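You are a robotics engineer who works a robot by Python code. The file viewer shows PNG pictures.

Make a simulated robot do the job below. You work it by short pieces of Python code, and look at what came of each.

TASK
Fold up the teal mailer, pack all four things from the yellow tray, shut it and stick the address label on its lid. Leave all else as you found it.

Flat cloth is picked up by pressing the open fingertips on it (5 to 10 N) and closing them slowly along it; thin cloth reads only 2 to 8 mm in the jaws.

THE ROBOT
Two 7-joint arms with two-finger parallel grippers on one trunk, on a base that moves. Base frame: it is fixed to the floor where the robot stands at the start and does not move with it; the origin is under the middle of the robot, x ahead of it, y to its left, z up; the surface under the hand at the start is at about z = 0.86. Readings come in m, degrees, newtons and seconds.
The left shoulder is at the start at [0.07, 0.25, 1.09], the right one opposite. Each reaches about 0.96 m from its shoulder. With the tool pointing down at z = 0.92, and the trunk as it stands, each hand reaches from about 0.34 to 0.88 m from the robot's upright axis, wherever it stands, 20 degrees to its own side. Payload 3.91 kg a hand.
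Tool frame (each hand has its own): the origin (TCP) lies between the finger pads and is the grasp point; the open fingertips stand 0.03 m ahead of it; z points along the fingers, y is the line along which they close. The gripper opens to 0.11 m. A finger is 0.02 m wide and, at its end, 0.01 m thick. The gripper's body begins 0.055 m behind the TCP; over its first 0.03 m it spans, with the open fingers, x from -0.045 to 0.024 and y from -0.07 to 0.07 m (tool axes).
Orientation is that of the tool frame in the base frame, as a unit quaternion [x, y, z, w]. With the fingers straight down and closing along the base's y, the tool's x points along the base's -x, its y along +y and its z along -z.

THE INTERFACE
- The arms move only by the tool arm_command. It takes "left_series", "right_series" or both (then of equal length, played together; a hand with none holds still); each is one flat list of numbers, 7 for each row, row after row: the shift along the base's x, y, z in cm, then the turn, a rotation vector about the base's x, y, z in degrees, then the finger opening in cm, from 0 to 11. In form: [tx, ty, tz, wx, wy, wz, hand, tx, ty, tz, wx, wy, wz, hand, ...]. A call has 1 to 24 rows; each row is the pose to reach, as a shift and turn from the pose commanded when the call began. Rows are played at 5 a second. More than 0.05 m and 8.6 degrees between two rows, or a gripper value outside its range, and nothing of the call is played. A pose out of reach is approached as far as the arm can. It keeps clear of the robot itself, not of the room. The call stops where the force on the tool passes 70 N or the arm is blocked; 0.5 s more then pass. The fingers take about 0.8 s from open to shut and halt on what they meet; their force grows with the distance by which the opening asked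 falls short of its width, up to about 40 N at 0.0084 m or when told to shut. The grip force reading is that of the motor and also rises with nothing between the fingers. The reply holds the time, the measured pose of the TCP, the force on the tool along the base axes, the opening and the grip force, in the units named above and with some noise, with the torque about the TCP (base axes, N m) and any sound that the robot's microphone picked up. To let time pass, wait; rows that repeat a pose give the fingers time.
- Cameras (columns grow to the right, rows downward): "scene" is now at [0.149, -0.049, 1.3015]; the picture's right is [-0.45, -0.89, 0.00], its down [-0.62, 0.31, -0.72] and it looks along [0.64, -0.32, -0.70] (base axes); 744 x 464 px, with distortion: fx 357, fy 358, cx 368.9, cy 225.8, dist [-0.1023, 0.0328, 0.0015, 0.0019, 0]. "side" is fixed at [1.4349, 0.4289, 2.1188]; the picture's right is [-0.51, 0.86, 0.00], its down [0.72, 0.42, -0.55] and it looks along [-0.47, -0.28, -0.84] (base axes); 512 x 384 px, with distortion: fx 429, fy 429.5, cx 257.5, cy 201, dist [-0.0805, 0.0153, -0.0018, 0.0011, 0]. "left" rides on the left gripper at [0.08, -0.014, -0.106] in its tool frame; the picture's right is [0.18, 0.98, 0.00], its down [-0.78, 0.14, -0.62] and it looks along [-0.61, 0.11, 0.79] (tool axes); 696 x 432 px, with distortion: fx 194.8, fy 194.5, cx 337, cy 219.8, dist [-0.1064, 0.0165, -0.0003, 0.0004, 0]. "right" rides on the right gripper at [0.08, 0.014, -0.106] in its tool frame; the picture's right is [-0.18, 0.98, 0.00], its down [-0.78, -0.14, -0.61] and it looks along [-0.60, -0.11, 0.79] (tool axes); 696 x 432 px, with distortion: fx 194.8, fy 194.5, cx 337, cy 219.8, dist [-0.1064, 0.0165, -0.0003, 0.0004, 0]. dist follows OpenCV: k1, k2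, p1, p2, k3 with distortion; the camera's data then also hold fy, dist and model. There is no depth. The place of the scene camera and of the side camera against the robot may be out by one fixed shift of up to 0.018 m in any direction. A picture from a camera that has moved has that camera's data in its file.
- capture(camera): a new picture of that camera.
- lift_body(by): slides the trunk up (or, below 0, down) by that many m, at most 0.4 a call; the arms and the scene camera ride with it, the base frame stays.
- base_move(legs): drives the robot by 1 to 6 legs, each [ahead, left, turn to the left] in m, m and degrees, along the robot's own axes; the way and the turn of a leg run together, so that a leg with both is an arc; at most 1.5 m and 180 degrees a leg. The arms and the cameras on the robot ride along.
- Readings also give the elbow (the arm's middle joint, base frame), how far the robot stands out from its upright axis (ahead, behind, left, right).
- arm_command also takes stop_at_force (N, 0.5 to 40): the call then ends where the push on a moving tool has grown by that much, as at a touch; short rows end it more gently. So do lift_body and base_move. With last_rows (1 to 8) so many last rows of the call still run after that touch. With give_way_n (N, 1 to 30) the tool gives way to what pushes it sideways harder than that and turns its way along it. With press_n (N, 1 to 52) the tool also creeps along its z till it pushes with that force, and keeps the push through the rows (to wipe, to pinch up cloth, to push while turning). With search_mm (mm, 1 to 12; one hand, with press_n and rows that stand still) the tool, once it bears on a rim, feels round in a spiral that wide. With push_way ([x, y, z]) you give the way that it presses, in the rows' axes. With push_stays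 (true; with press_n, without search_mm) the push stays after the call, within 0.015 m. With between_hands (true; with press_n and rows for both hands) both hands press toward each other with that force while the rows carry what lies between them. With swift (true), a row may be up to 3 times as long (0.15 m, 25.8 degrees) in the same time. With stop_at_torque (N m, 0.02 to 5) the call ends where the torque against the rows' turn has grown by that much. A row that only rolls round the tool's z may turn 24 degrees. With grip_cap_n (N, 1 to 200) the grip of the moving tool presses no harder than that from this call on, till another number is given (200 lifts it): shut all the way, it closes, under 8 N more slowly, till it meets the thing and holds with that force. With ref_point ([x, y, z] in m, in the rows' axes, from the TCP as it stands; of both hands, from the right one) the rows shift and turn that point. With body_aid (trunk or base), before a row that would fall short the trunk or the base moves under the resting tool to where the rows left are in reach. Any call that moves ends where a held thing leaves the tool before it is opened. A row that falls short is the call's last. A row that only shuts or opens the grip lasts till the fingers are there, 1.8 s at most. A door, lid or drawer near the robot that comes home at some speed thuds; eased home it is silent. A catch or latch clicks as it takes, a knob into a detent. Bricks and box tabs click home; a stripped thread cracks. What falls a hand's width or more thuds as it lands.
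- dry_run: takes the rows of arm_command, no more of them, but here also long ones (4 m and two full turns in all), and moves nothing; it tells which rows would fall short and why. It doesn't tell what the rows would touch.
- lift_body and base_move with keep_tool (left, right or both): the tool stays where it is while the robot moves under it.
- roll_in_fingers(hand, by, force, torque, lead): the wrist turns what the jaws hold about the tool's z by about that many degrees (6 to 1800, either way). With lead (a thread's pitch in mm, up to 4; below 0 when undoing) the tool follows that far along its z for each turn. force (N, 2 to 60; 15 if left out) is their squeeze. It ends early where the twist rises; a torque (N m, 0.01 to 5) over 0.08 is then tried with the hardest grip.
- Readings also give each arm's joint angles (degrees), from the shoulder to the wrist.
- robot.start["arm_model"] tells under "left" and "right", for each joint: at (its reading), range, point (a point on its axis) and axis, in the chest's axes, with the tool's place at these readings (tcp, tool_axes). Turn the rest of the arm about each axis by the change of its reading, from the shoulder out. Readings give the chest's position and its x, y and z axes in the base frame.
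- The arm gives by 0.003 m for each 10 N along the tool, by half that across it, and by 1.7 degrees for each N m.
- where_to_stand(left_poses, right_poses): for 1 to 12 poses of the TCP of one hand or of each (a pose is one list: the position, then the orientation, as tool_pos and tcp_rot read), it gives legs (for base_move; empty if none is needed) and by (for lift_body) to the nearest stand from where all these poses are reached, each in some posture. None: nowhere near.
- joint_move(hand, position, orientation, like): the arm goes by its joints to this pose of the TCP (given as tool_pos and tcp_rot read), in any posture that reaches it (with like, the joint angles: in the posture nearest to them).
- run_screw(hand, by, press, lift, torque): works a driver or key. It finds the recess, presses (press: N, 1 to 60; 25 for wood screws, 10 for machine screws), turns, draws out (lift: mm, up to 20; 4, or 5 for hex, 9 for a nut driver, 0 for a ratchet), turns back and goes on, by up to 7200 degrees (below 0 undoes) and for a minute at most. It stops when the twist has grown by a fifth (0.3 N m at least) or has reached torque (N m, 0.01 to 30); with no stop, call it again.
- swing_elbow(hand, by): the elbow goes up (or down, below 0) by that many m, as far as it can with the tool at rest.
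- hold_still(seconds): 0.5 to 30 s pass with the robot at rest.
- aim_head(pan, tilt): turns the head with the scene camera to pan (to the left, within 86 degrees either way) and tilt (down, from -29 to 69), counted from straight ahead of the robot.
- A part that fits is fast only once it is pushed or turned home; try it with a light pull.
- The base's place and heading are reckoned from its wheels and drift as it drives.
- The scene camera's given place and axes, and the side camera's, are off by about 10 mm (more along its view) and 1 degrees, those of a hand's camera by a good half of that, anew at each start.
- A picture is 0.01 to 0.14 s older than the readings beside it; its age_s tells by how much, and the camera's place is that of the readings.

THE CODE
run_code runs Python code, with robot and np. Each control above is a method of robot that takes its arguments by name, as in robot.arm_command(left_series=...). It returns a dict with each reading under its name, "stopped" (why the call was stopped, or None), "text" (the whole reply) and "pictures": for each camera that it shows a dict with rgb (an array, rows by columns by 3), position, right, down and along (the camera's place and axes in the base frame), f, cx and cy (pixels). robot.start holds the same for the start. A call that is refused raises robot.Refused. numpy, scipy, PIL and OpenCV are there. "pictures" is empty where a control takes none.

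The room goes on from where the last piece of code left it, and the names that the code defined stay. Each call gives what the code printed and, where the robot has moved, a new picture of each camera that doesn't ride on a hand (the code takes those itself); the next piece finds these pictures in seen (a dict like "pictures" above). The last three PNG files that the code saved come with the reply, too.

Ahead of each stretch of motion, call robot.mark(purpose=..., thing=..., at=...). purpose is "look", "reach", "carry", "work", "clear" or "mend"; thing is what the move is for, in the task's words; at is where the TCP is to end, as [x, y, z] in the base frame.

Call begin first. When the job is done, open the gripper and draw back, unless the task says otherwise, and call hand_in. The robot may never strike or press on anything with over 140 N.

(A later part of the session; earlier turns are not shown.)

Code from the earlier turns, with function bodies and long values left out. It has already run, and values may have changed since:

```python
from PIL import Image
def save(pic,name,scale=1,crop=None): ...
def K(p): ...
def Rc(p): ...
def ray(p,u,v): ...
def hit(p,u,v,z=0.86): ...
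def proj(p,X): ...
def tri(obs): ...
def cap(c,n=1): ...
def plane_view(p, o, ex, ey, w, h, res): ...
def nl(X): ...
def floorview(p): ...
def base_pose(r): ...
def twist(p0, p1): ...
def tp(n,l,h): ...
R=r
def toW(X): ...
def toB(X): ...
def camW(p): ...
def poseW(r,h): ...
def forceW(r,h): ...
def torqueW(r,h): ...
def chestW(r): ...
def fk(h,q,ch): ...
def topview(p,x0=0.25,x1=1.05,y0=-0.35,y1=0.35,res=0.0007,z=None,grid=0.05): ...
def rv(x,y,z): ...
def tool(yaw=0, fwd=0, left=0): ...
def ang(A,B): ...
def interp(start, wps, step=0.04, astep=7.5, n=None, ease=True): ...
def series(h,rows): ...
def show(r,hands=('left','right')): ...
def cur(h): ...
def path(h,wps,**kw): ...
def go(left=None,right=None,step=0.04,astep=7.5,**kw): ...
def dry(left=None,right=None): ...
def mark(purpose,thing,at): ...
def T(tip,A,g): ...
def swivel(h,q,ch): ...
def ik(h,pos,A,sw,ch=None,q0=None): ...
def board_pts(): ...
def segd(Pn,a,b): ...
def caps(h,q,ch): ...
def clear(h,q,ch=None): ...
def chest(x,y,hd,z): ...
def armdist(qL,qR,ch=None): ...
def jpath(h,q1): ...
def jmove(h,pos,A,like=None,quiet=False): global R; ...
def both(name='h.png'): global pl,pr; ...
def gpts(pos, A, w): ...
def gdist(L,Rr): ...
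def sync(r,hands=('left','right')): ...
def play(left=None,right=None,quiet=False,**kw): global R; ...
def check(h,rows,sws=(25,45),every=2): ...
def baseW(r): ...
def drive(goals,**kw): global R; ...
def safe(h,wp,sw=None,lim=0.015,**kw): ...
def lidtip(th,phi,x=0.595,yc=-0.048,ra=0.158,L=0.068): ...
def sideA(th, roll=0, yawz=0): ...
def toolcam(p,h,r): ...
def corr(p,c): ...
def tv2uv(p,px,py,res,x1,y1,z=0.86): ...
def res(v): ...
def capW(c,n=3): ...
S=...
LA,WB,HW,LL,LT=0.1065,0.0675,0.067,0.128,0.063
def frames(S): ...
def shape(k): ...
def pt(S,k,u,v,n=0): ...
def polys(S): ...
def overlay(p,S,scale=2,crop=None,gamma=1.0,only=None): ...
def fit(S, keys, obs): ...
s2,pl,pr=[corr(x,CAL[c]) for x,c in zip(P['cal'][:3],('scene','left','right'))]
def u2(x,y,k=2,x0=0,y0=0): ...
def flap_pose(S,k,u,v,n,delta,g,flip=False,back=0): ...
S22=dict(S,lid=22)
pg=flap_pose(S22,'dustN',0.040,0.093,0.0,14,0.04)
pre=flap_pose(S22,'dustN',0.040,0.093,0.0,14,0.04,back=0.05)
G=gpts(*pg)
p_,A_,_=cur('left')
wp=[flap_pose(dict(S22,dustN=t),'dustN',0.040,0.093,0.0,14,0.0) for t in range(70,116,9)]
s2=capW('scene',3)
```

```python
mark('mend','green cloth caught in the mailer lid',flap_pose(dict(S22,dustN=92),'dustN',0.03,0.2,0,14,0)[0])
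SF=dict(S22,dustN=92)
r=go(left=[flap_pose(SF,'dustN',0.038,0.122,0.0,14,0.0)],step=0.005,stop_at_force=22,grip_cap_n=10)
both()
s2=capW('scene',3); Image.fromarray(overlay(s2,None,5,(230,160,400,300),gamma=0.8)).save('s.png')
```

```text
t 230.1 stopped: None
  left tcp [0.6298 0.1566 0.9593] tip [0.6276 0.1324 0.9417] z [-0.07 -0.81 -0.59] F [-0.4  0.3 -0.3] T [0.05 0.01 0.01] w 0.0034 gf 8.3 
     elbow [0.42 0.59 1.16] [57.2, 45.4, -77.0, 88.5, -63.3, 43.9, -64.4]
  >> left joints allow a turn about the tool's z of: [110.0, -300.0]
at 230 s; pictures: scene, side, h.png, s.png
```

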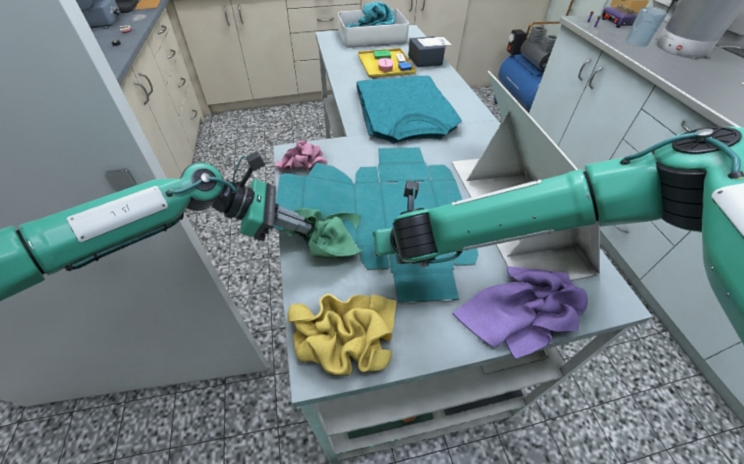

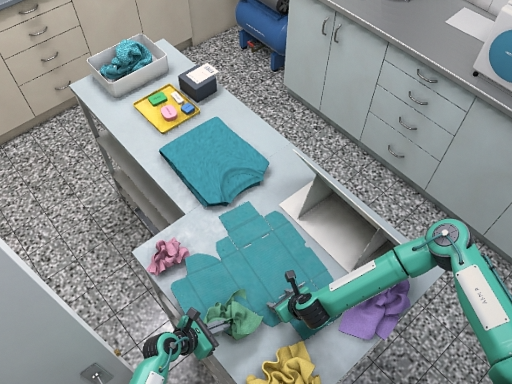

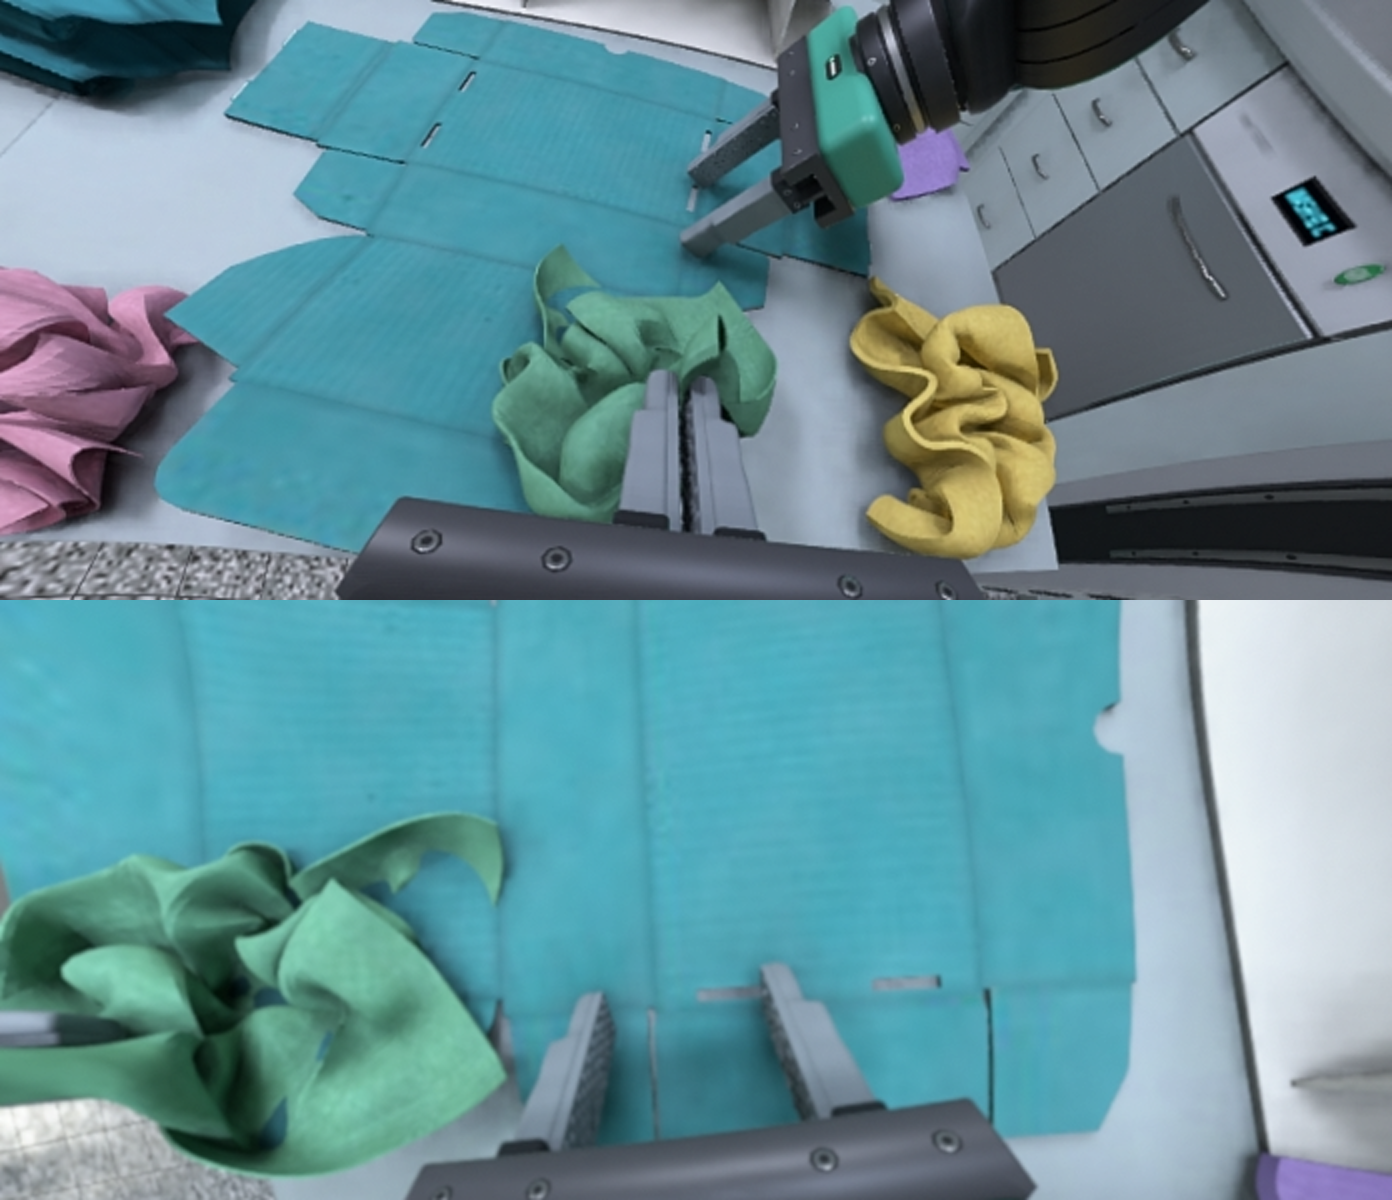

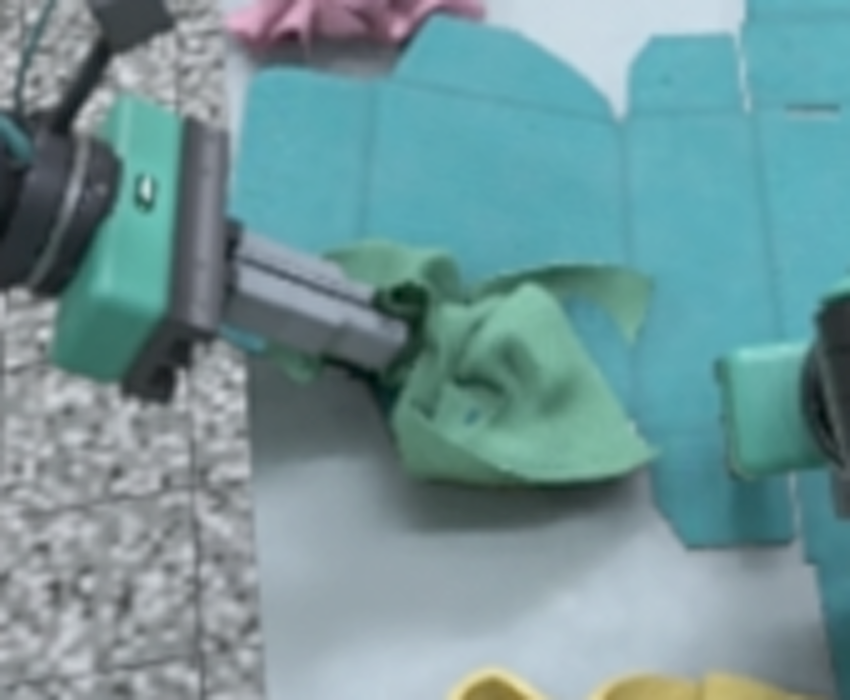

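```python
fit(S,['x','y','yaw','lid'],[(pr,'base',-LA,WB,*u2(651,1009-600)),(pr,'base',-LA,-WB,*u2(988,988-600)),(pl,'base',LA,WB,*u2(405,162)),(pl,'base',LA,-WB,*u2(455,56)),(pl,'dustF',0.057,0.103,*u2(166,315)),(pl,'lid',LL,0.0915,*u2(230,379))])
ims=[]
for t in (20,45,70):
    Q=dict(S,dustN=t)
    ims.append(np.vstack([overlay(pr,Q,3,(40,160,260,300),gamma=0.8,only=['dustN']),overlay(pl,Q,3,(230,120,450,260),gamma=0.8,only=['dustN']),overlay(s2,Q,6,(280,200,390,275),gamma=0.8,only=['dustN'])]))
Image.fromarray(np.hstack(ims)).save('a.png')
```

```text
{'x': 0.7046, 'y': -0.1151, 'yaw': -8.3422, 'lid': 16.5245} res [2.  1.6 0.2 0.5 1.7 0.1 8.7 0.6 5.9 1.5 4.2 1. ]
at 230 s; pictures: a.png
```

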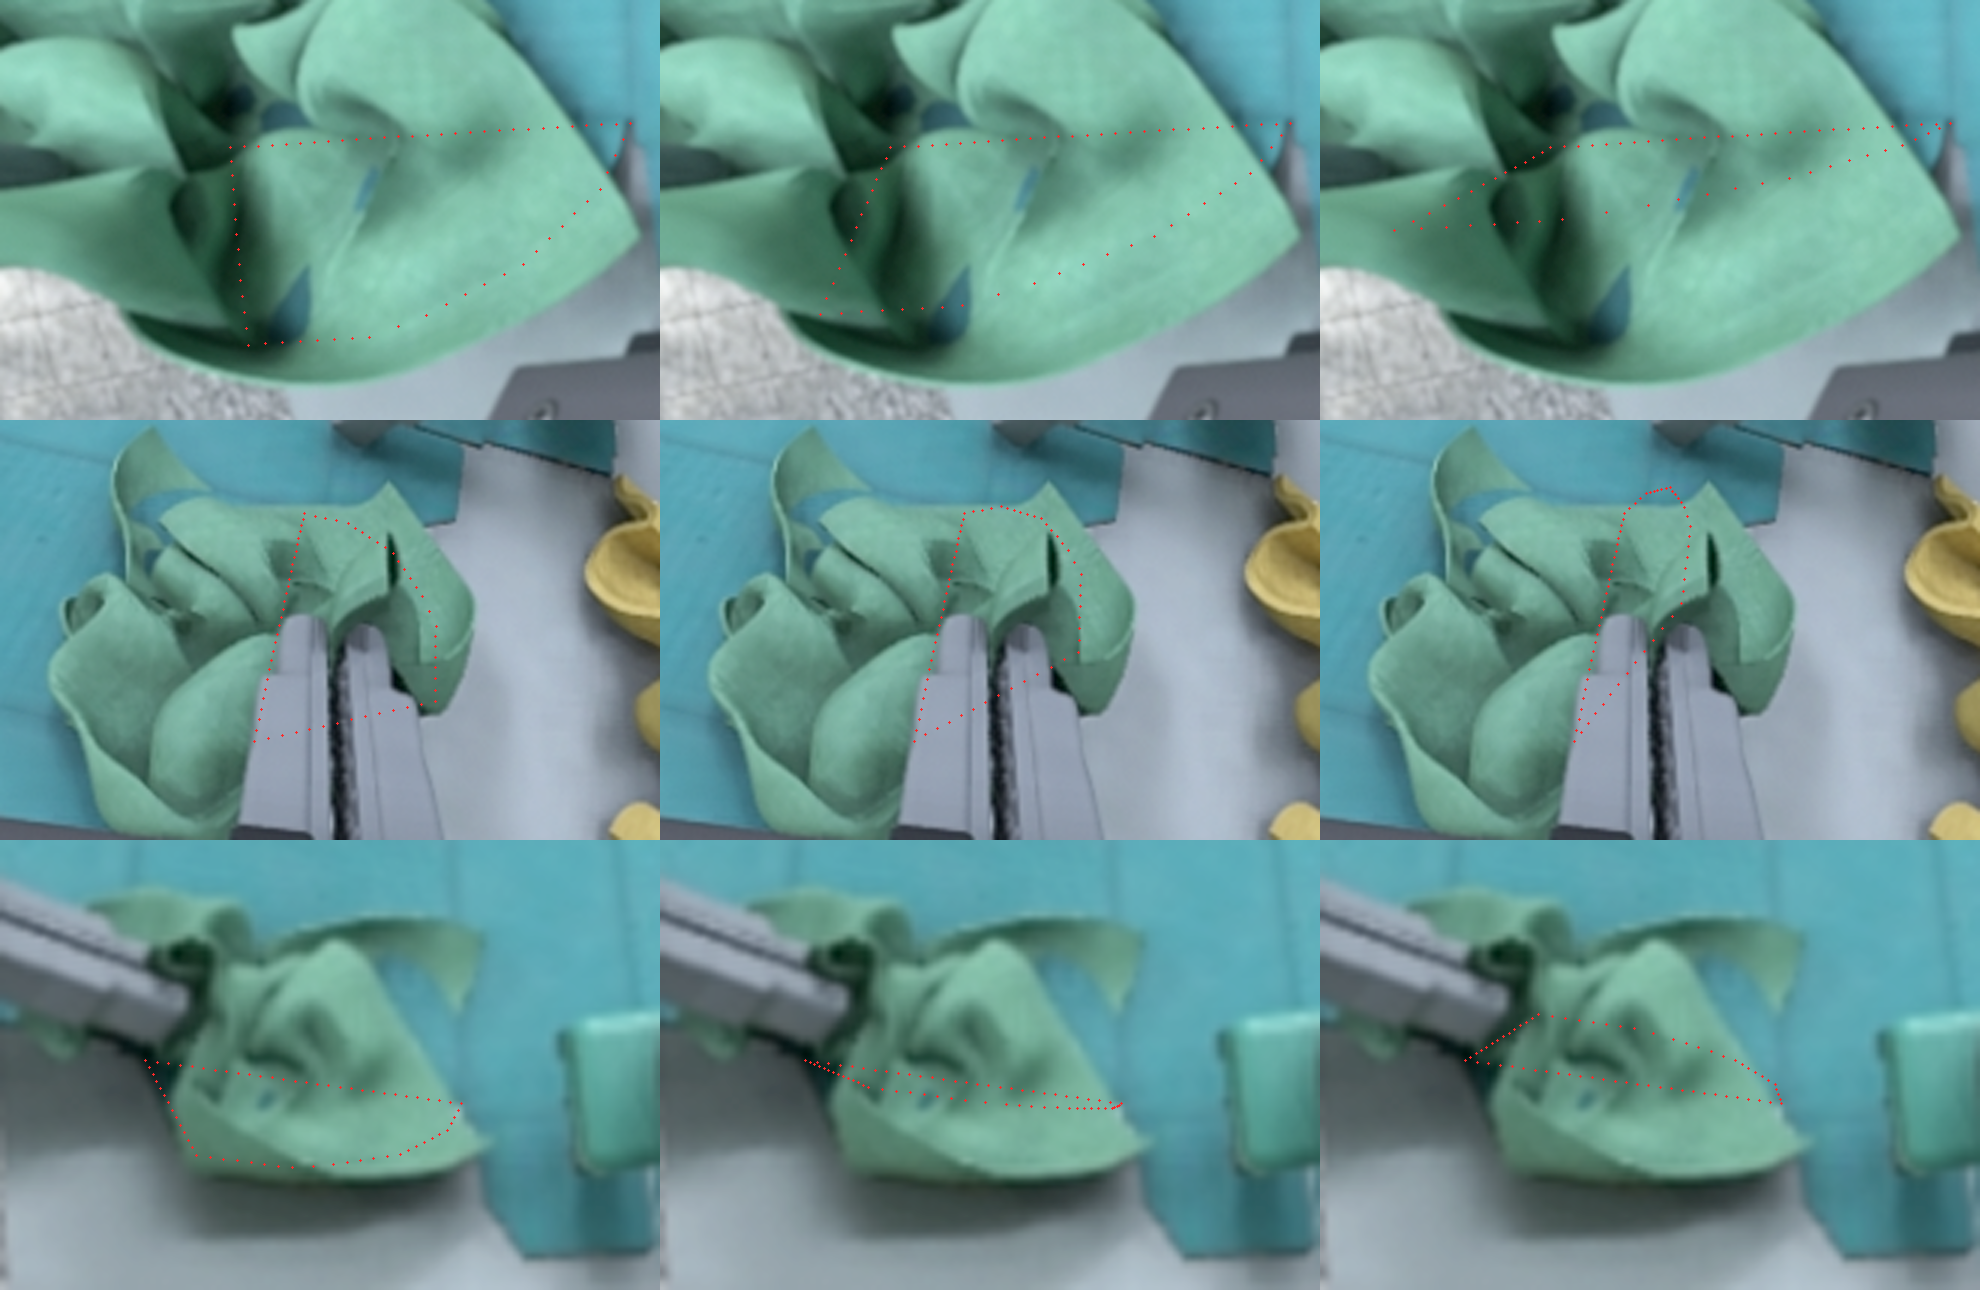

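```python
S['dustN']=20
p_,A_,_=cur('left')
tg=pt(S,'lid',0.20,-0.102,0.028); print(tg)
r=play(left=[(p_,A_,0.0)],grip_cap_n=200,quiet=True)
r=go(left=[T(tg,A_,0.0)],step=0.005,stop_at_force=14)
both()
s2=capW('scene',3); Image.fromarray(overlay(s2,None,5,(210,160,400,300),gamma=0.8)).save('s.png')
```

```text
[0.6499 0.2147 0.9447]
t 234.6 stopped: None
  left tcp [0.6529 0.2383 0.9612] tip [0.6507 0.2141 0.9437] z [-0.07 -0.81 -0.58] F [-0.5 -3.5 -1.4] T [-0.09  0.04 -0.04] w 0.0034 gf 8.7 
     elbow [0.4  0.63 1.16] [55.5, 51.3, -73.5, 84.7, -56.0, 51.0, -74.6]
  >> left joints allow a turn about the tool's z of: [100.0, -290.0]
at 235 s; pictures: scene, side, h.png, s.png
```

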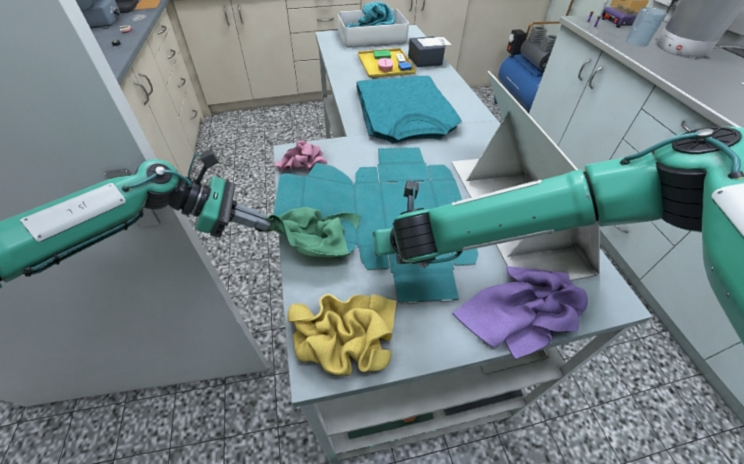

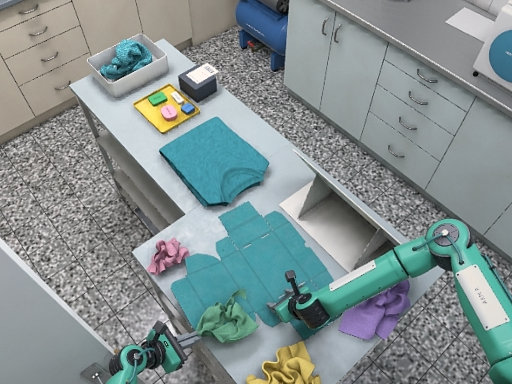

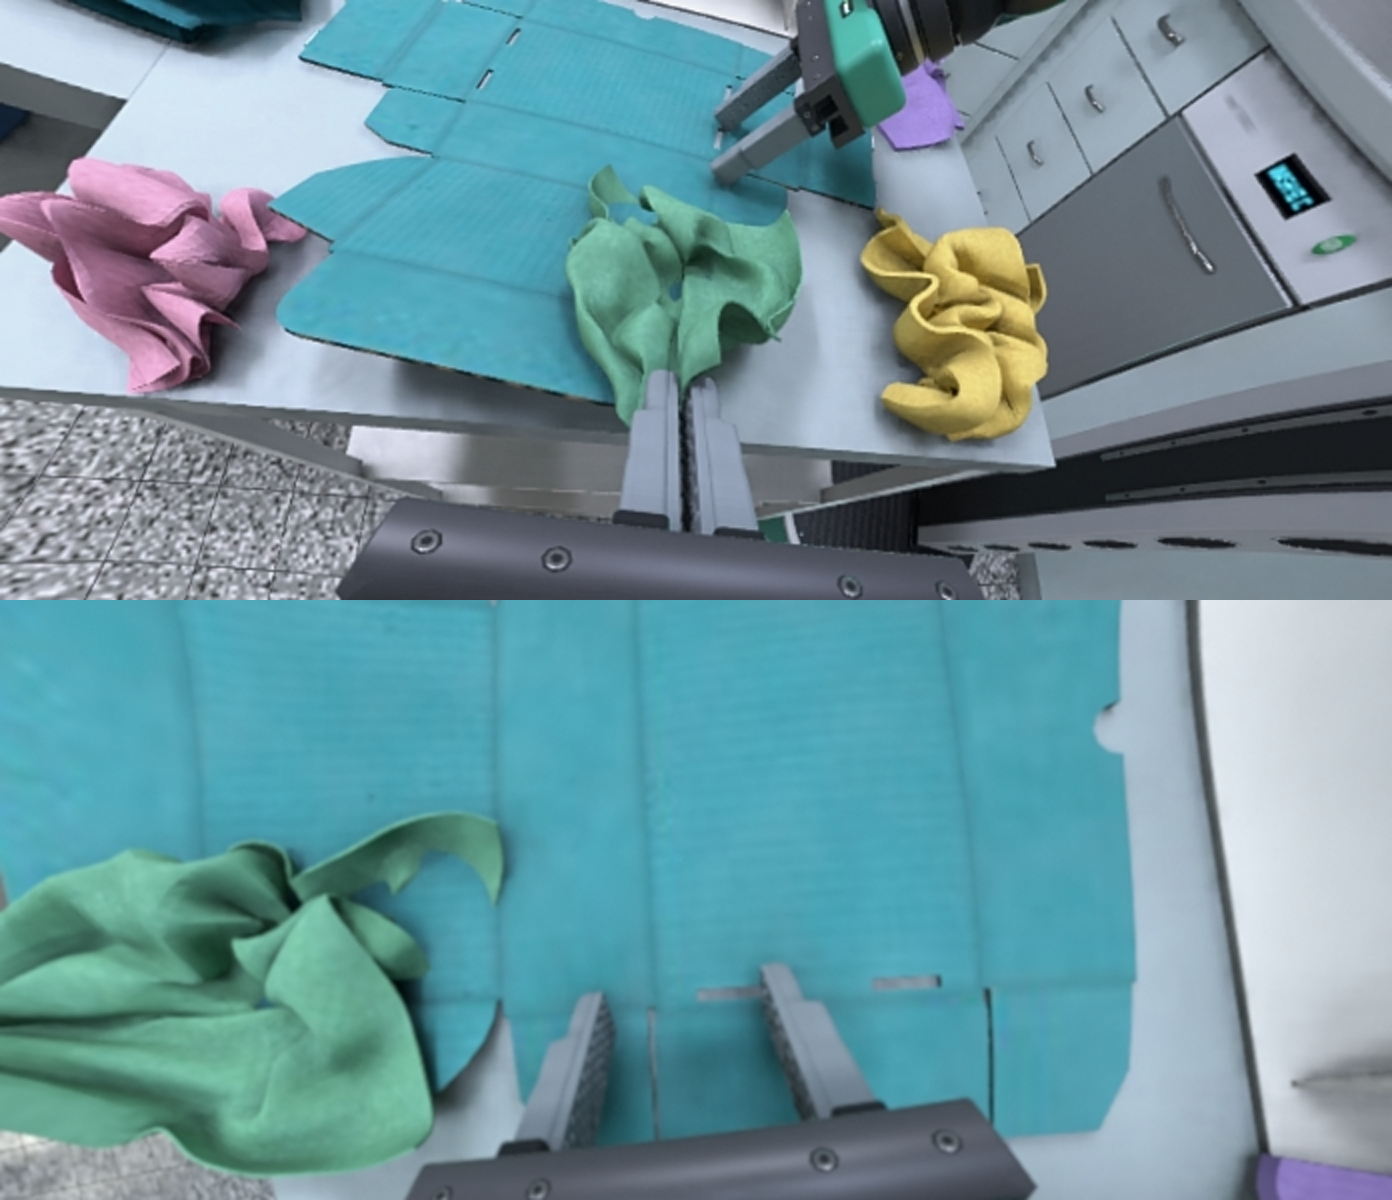

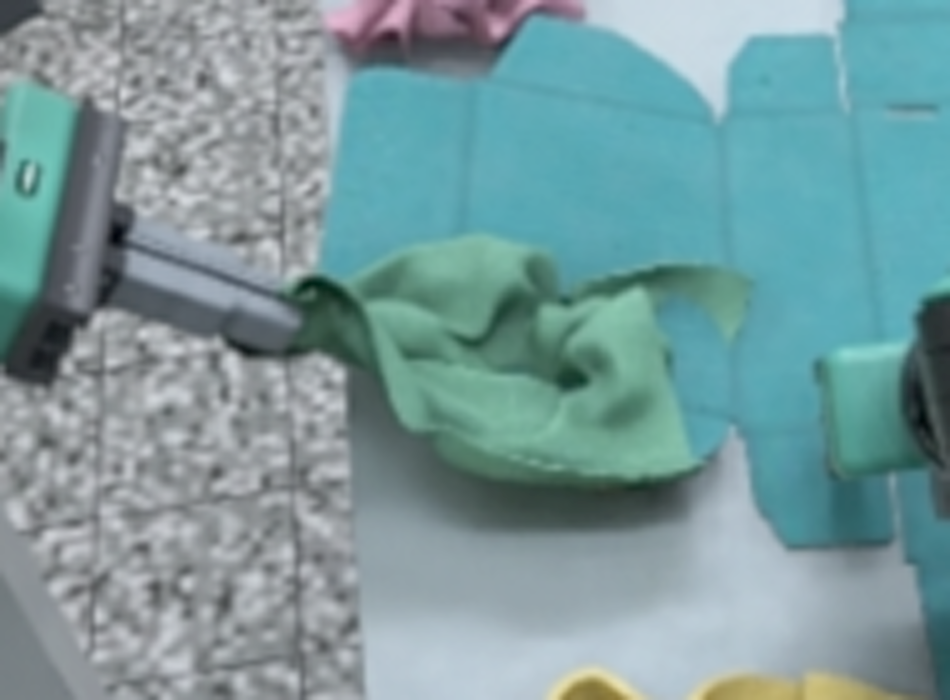

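```python
print(clear('left',R['left_joint angles']))
AV=tool(85,15,-12)
wp=[T([0.647,0.21,0.94],AV,0.0)]
safe('left',wp,lim=0.005)
r=go(left=wp,grip_cap_n=40,quiet=True)
show(r,('left',)); print(clear('left',R['left_joint angles']))
tg=pt(S,'lid',0.235,-0.102,0.015); print(tg)
r=go(left=[T(tg,AV,0.0)],step=0.004,stop_at_force=16)
both()
s2=capW('scene',3); Image.fromarray(overlay(s2,None,5,(210,160,400,300),gamma=0.8)).save('s.png')
```

```text
(array([0.709, 0.645, 0.603, 0.575, 0.564]), np.float64(0.018))
safe left clear 0.025 ik trouble False q [  67.   45.  -84.  102. -118.   67.  -24.]
t 237.0 stopped: None
  left tcp [0.6405 0.215  0.9679] tip [0.6484 0.2086 0.9397] z [ 0.26 -0.21 -0.94] F [-0.7 -2.8 -1.3] T [-0.15  0.08 -0.03] w 0.0034 gf 8.2 
     elbow [0.45 0.59 1.24] [76.2, 45.7, -95.7, 102.5, -114.8, 60.7, -19.9]
  >> left joints allow a turn about the tool's z of: [160.0, -240.0]
(array([0.708, 0.507, 0.505, 0.512, 0.444]), np.float64(0.141))
[0.6553 0.2515 0.9422]
t 239.7 stopped: None
  left tcp [0.6475 0.257  0.9706] tip [0.6553 0.2507 0.9423] z [ 0.26 -0.21 -0.94] F [-1.  -3.8 -0.8] T [-0.06  0.04 -0.09] w 0.0027 gf 6.3 
     elbow [0.44 0.61 1.24] [76.0, 50.5, -95.2, 102.8, -113.0, 59.4, -24.9]
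  >> left joints allow a turn about the tool's z of: [150.0, -240.0]
at 240 s; pictures: scene, side, h.png, s.png
```

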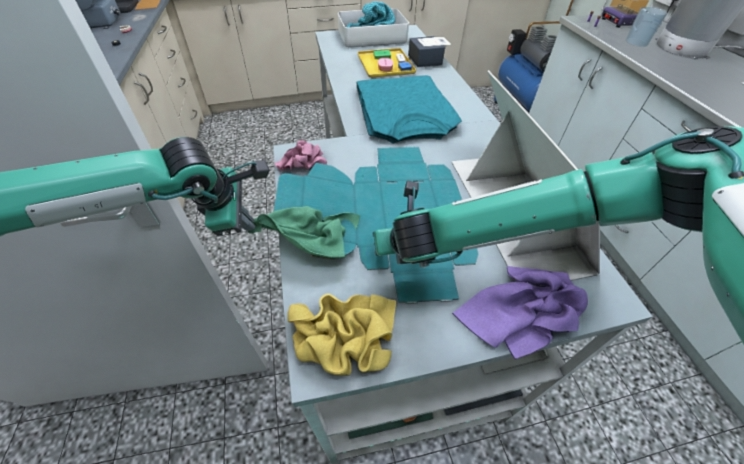

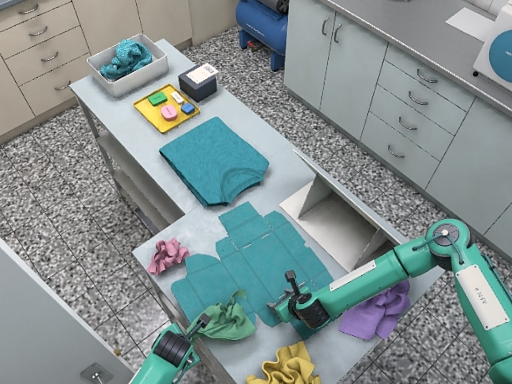

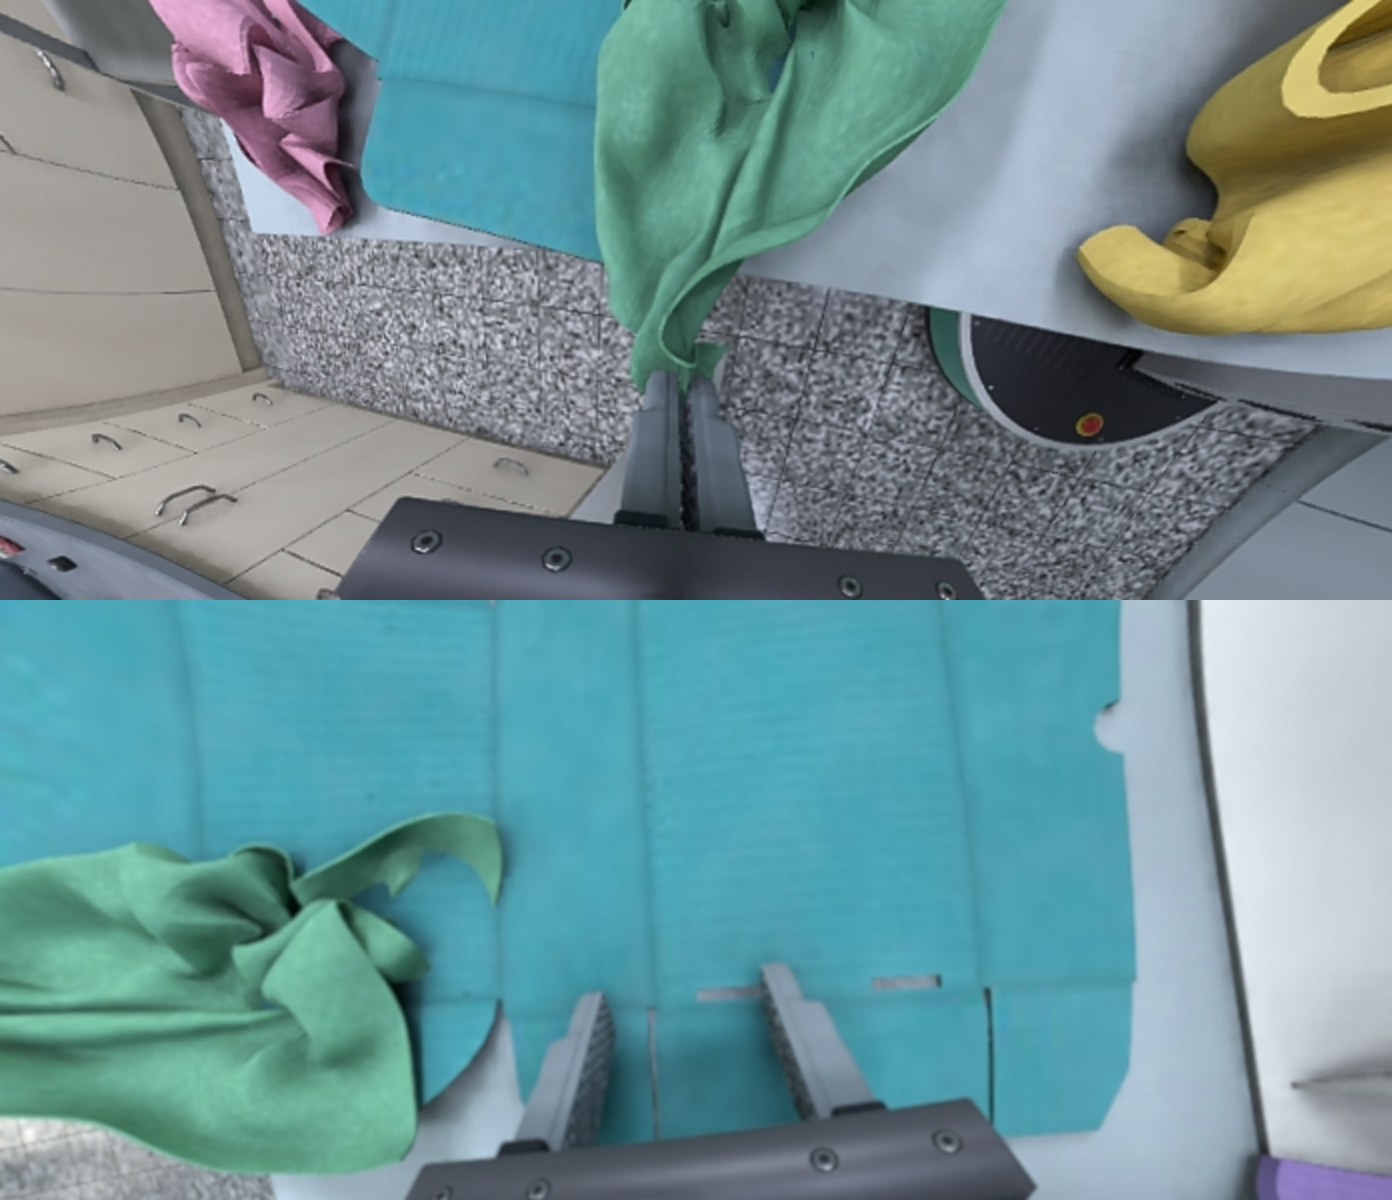

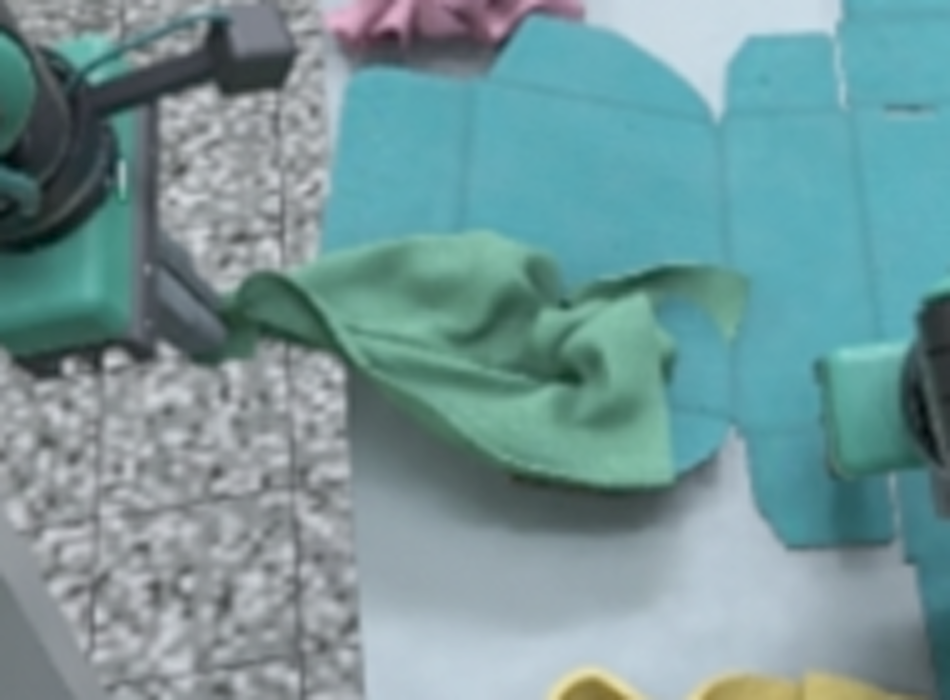

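```python
p_,A_,_=cur('left'); p2=p_+[-0.002,-0.012,-0.002]
r=play(left=[(p2,A_,0.0033),(p2,A_,0.0),(p2,A_,0.0)],grip_cap_n=200)
if r['left_gripper_force']>25 and r['left_width']>0.001:
    tg=pt(S,'lid',0.27,-0.102,0.005); wp=[T(tg,tool(85,18,-5),0.0)]; safe('left',wp)
    r=go(left=wp,step=0.004,stop_at_force=16)
both()
s2=capW('scene',3); Image.fromarray(overlay(s2,None,5,(210,160,400,300),gamma=0.8)).save('s.png')
```

```text
t 245.2 stopped: None
  left tcp [0.6461 0.245  0.9673] tip [0.6539 0.2387 0.939 ] z [ 0.26 -0.21 -0.94] F [-0.7 -1.3 -0.2] T [-0.02  0.03 -0.01] w 0.0026 gf 6.5 
     elbow [0.44 0.61 1.24] [75.8, 49.2, -95.1, 102.5, -113.6, 59.9, -23.7]
  >> left joints allow a turn about the tool's z of: [150.0, -240.0]
at 247 s; pictures: scene, side, h.png, s.png
```

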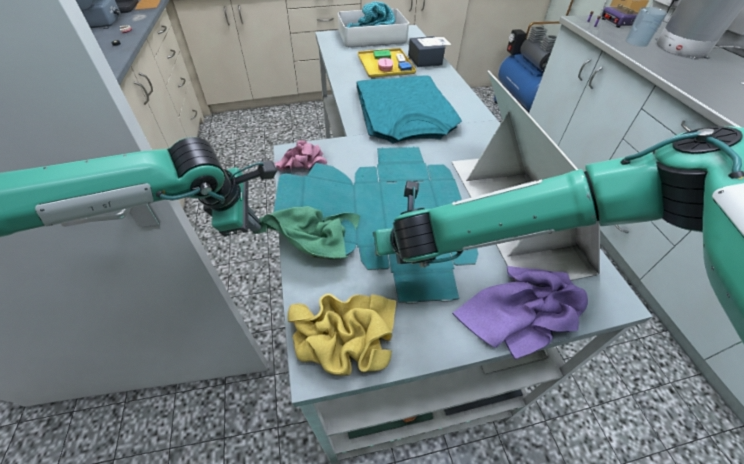

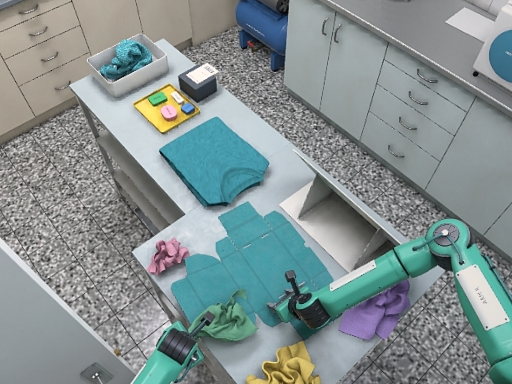

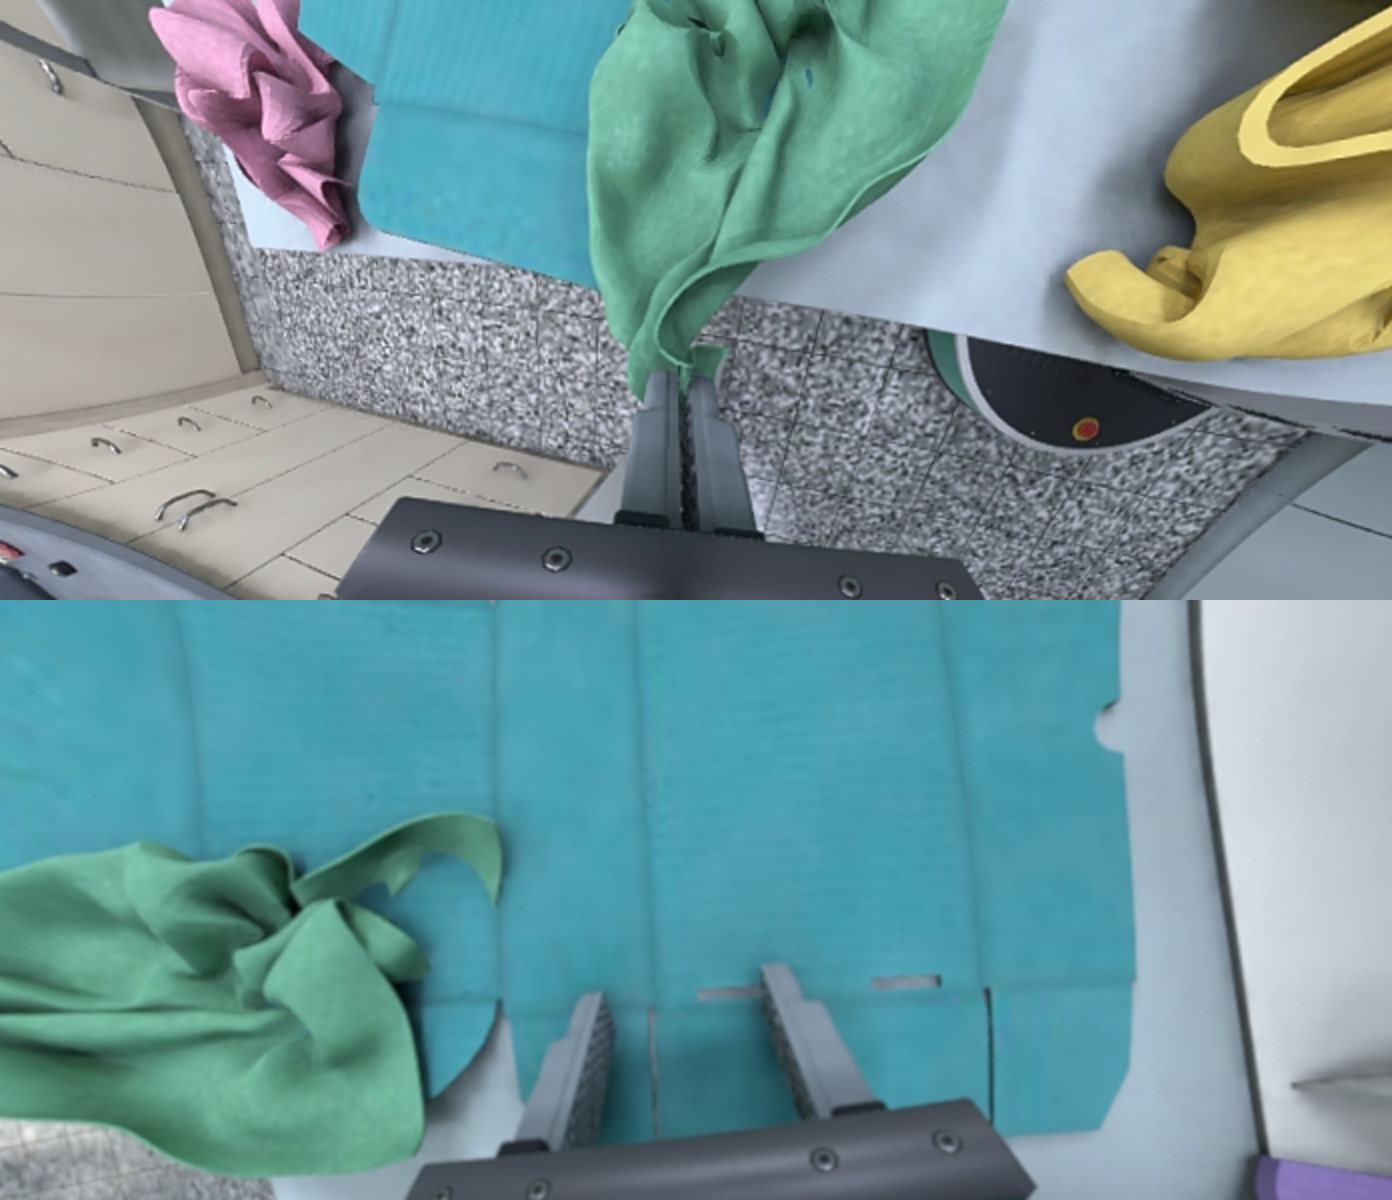

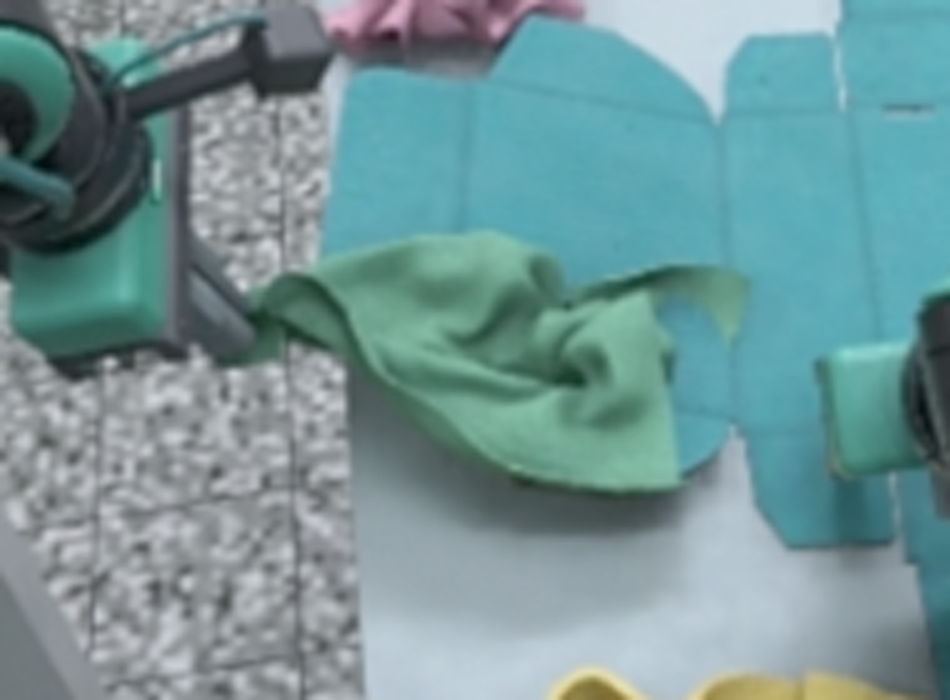

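```python
AV=tool(82,5,-16)
r=go(left=[T(pt(S,'lid',0.185,-0.095,0.022),AV,0.0)],step=0.02,quiet=True)
p_,A_,_=cur('left')
r=play(left=[(p_,A_,0.03),(p_,A_,0.055)],quiet=True)
r=go(left=[T(pt(S,'lid',0.155,-0.092,0.03),AV,0.06),T(pt(S,'lid',0.150,-0.092,0.003),AV,0.06)],step=0.007,stop_at_force=3)
both('h1.png')
p_,A_,_=cur('left')
r=play(left=[(p_,A_,0.04),(p_,A_,0.02),(p_,A_,0.0)],grip_cap_n=200)
both()
```

```text
t 254.0 stopped: None
  left tcp [0.6503 0.1814 0.9348] tip [0.6531 0.1734 0.906 ] z [ 0.09 -0.27 -0.96] F [-0.3  0.   0.2] T [-0.   -0.03  0.04] w 0.0597 gf 0.1 
     elbow [0.47 0.55 1.22] [74.0, 39.4, -95.0, 91.2, -101.5, 58.9, -32.5]
  >> left joints allow a turn about the tool's z of: [140.0, -210.0]
t 256.4 stopped: None
  left tcp [0.6498 0.1818 0.9345] tip [0.6523 0.1737 0.9057] z [ 0.08 -0.27 -0.96] F [-4.4 -0.2  0.7] T [ 0.01  0.12 -0.03] w 0.0034 gf 40.2 
     elbow [0.47 0.55 1.22] [73.9, 39.3, -94.8, 90.8, -100.6, 59.1, -33.3]
  >> left joints allow a turn about the tool's z of: [140.0, -210.0]
at 256 s; pictures: scene, side, h1.png, h.png
```

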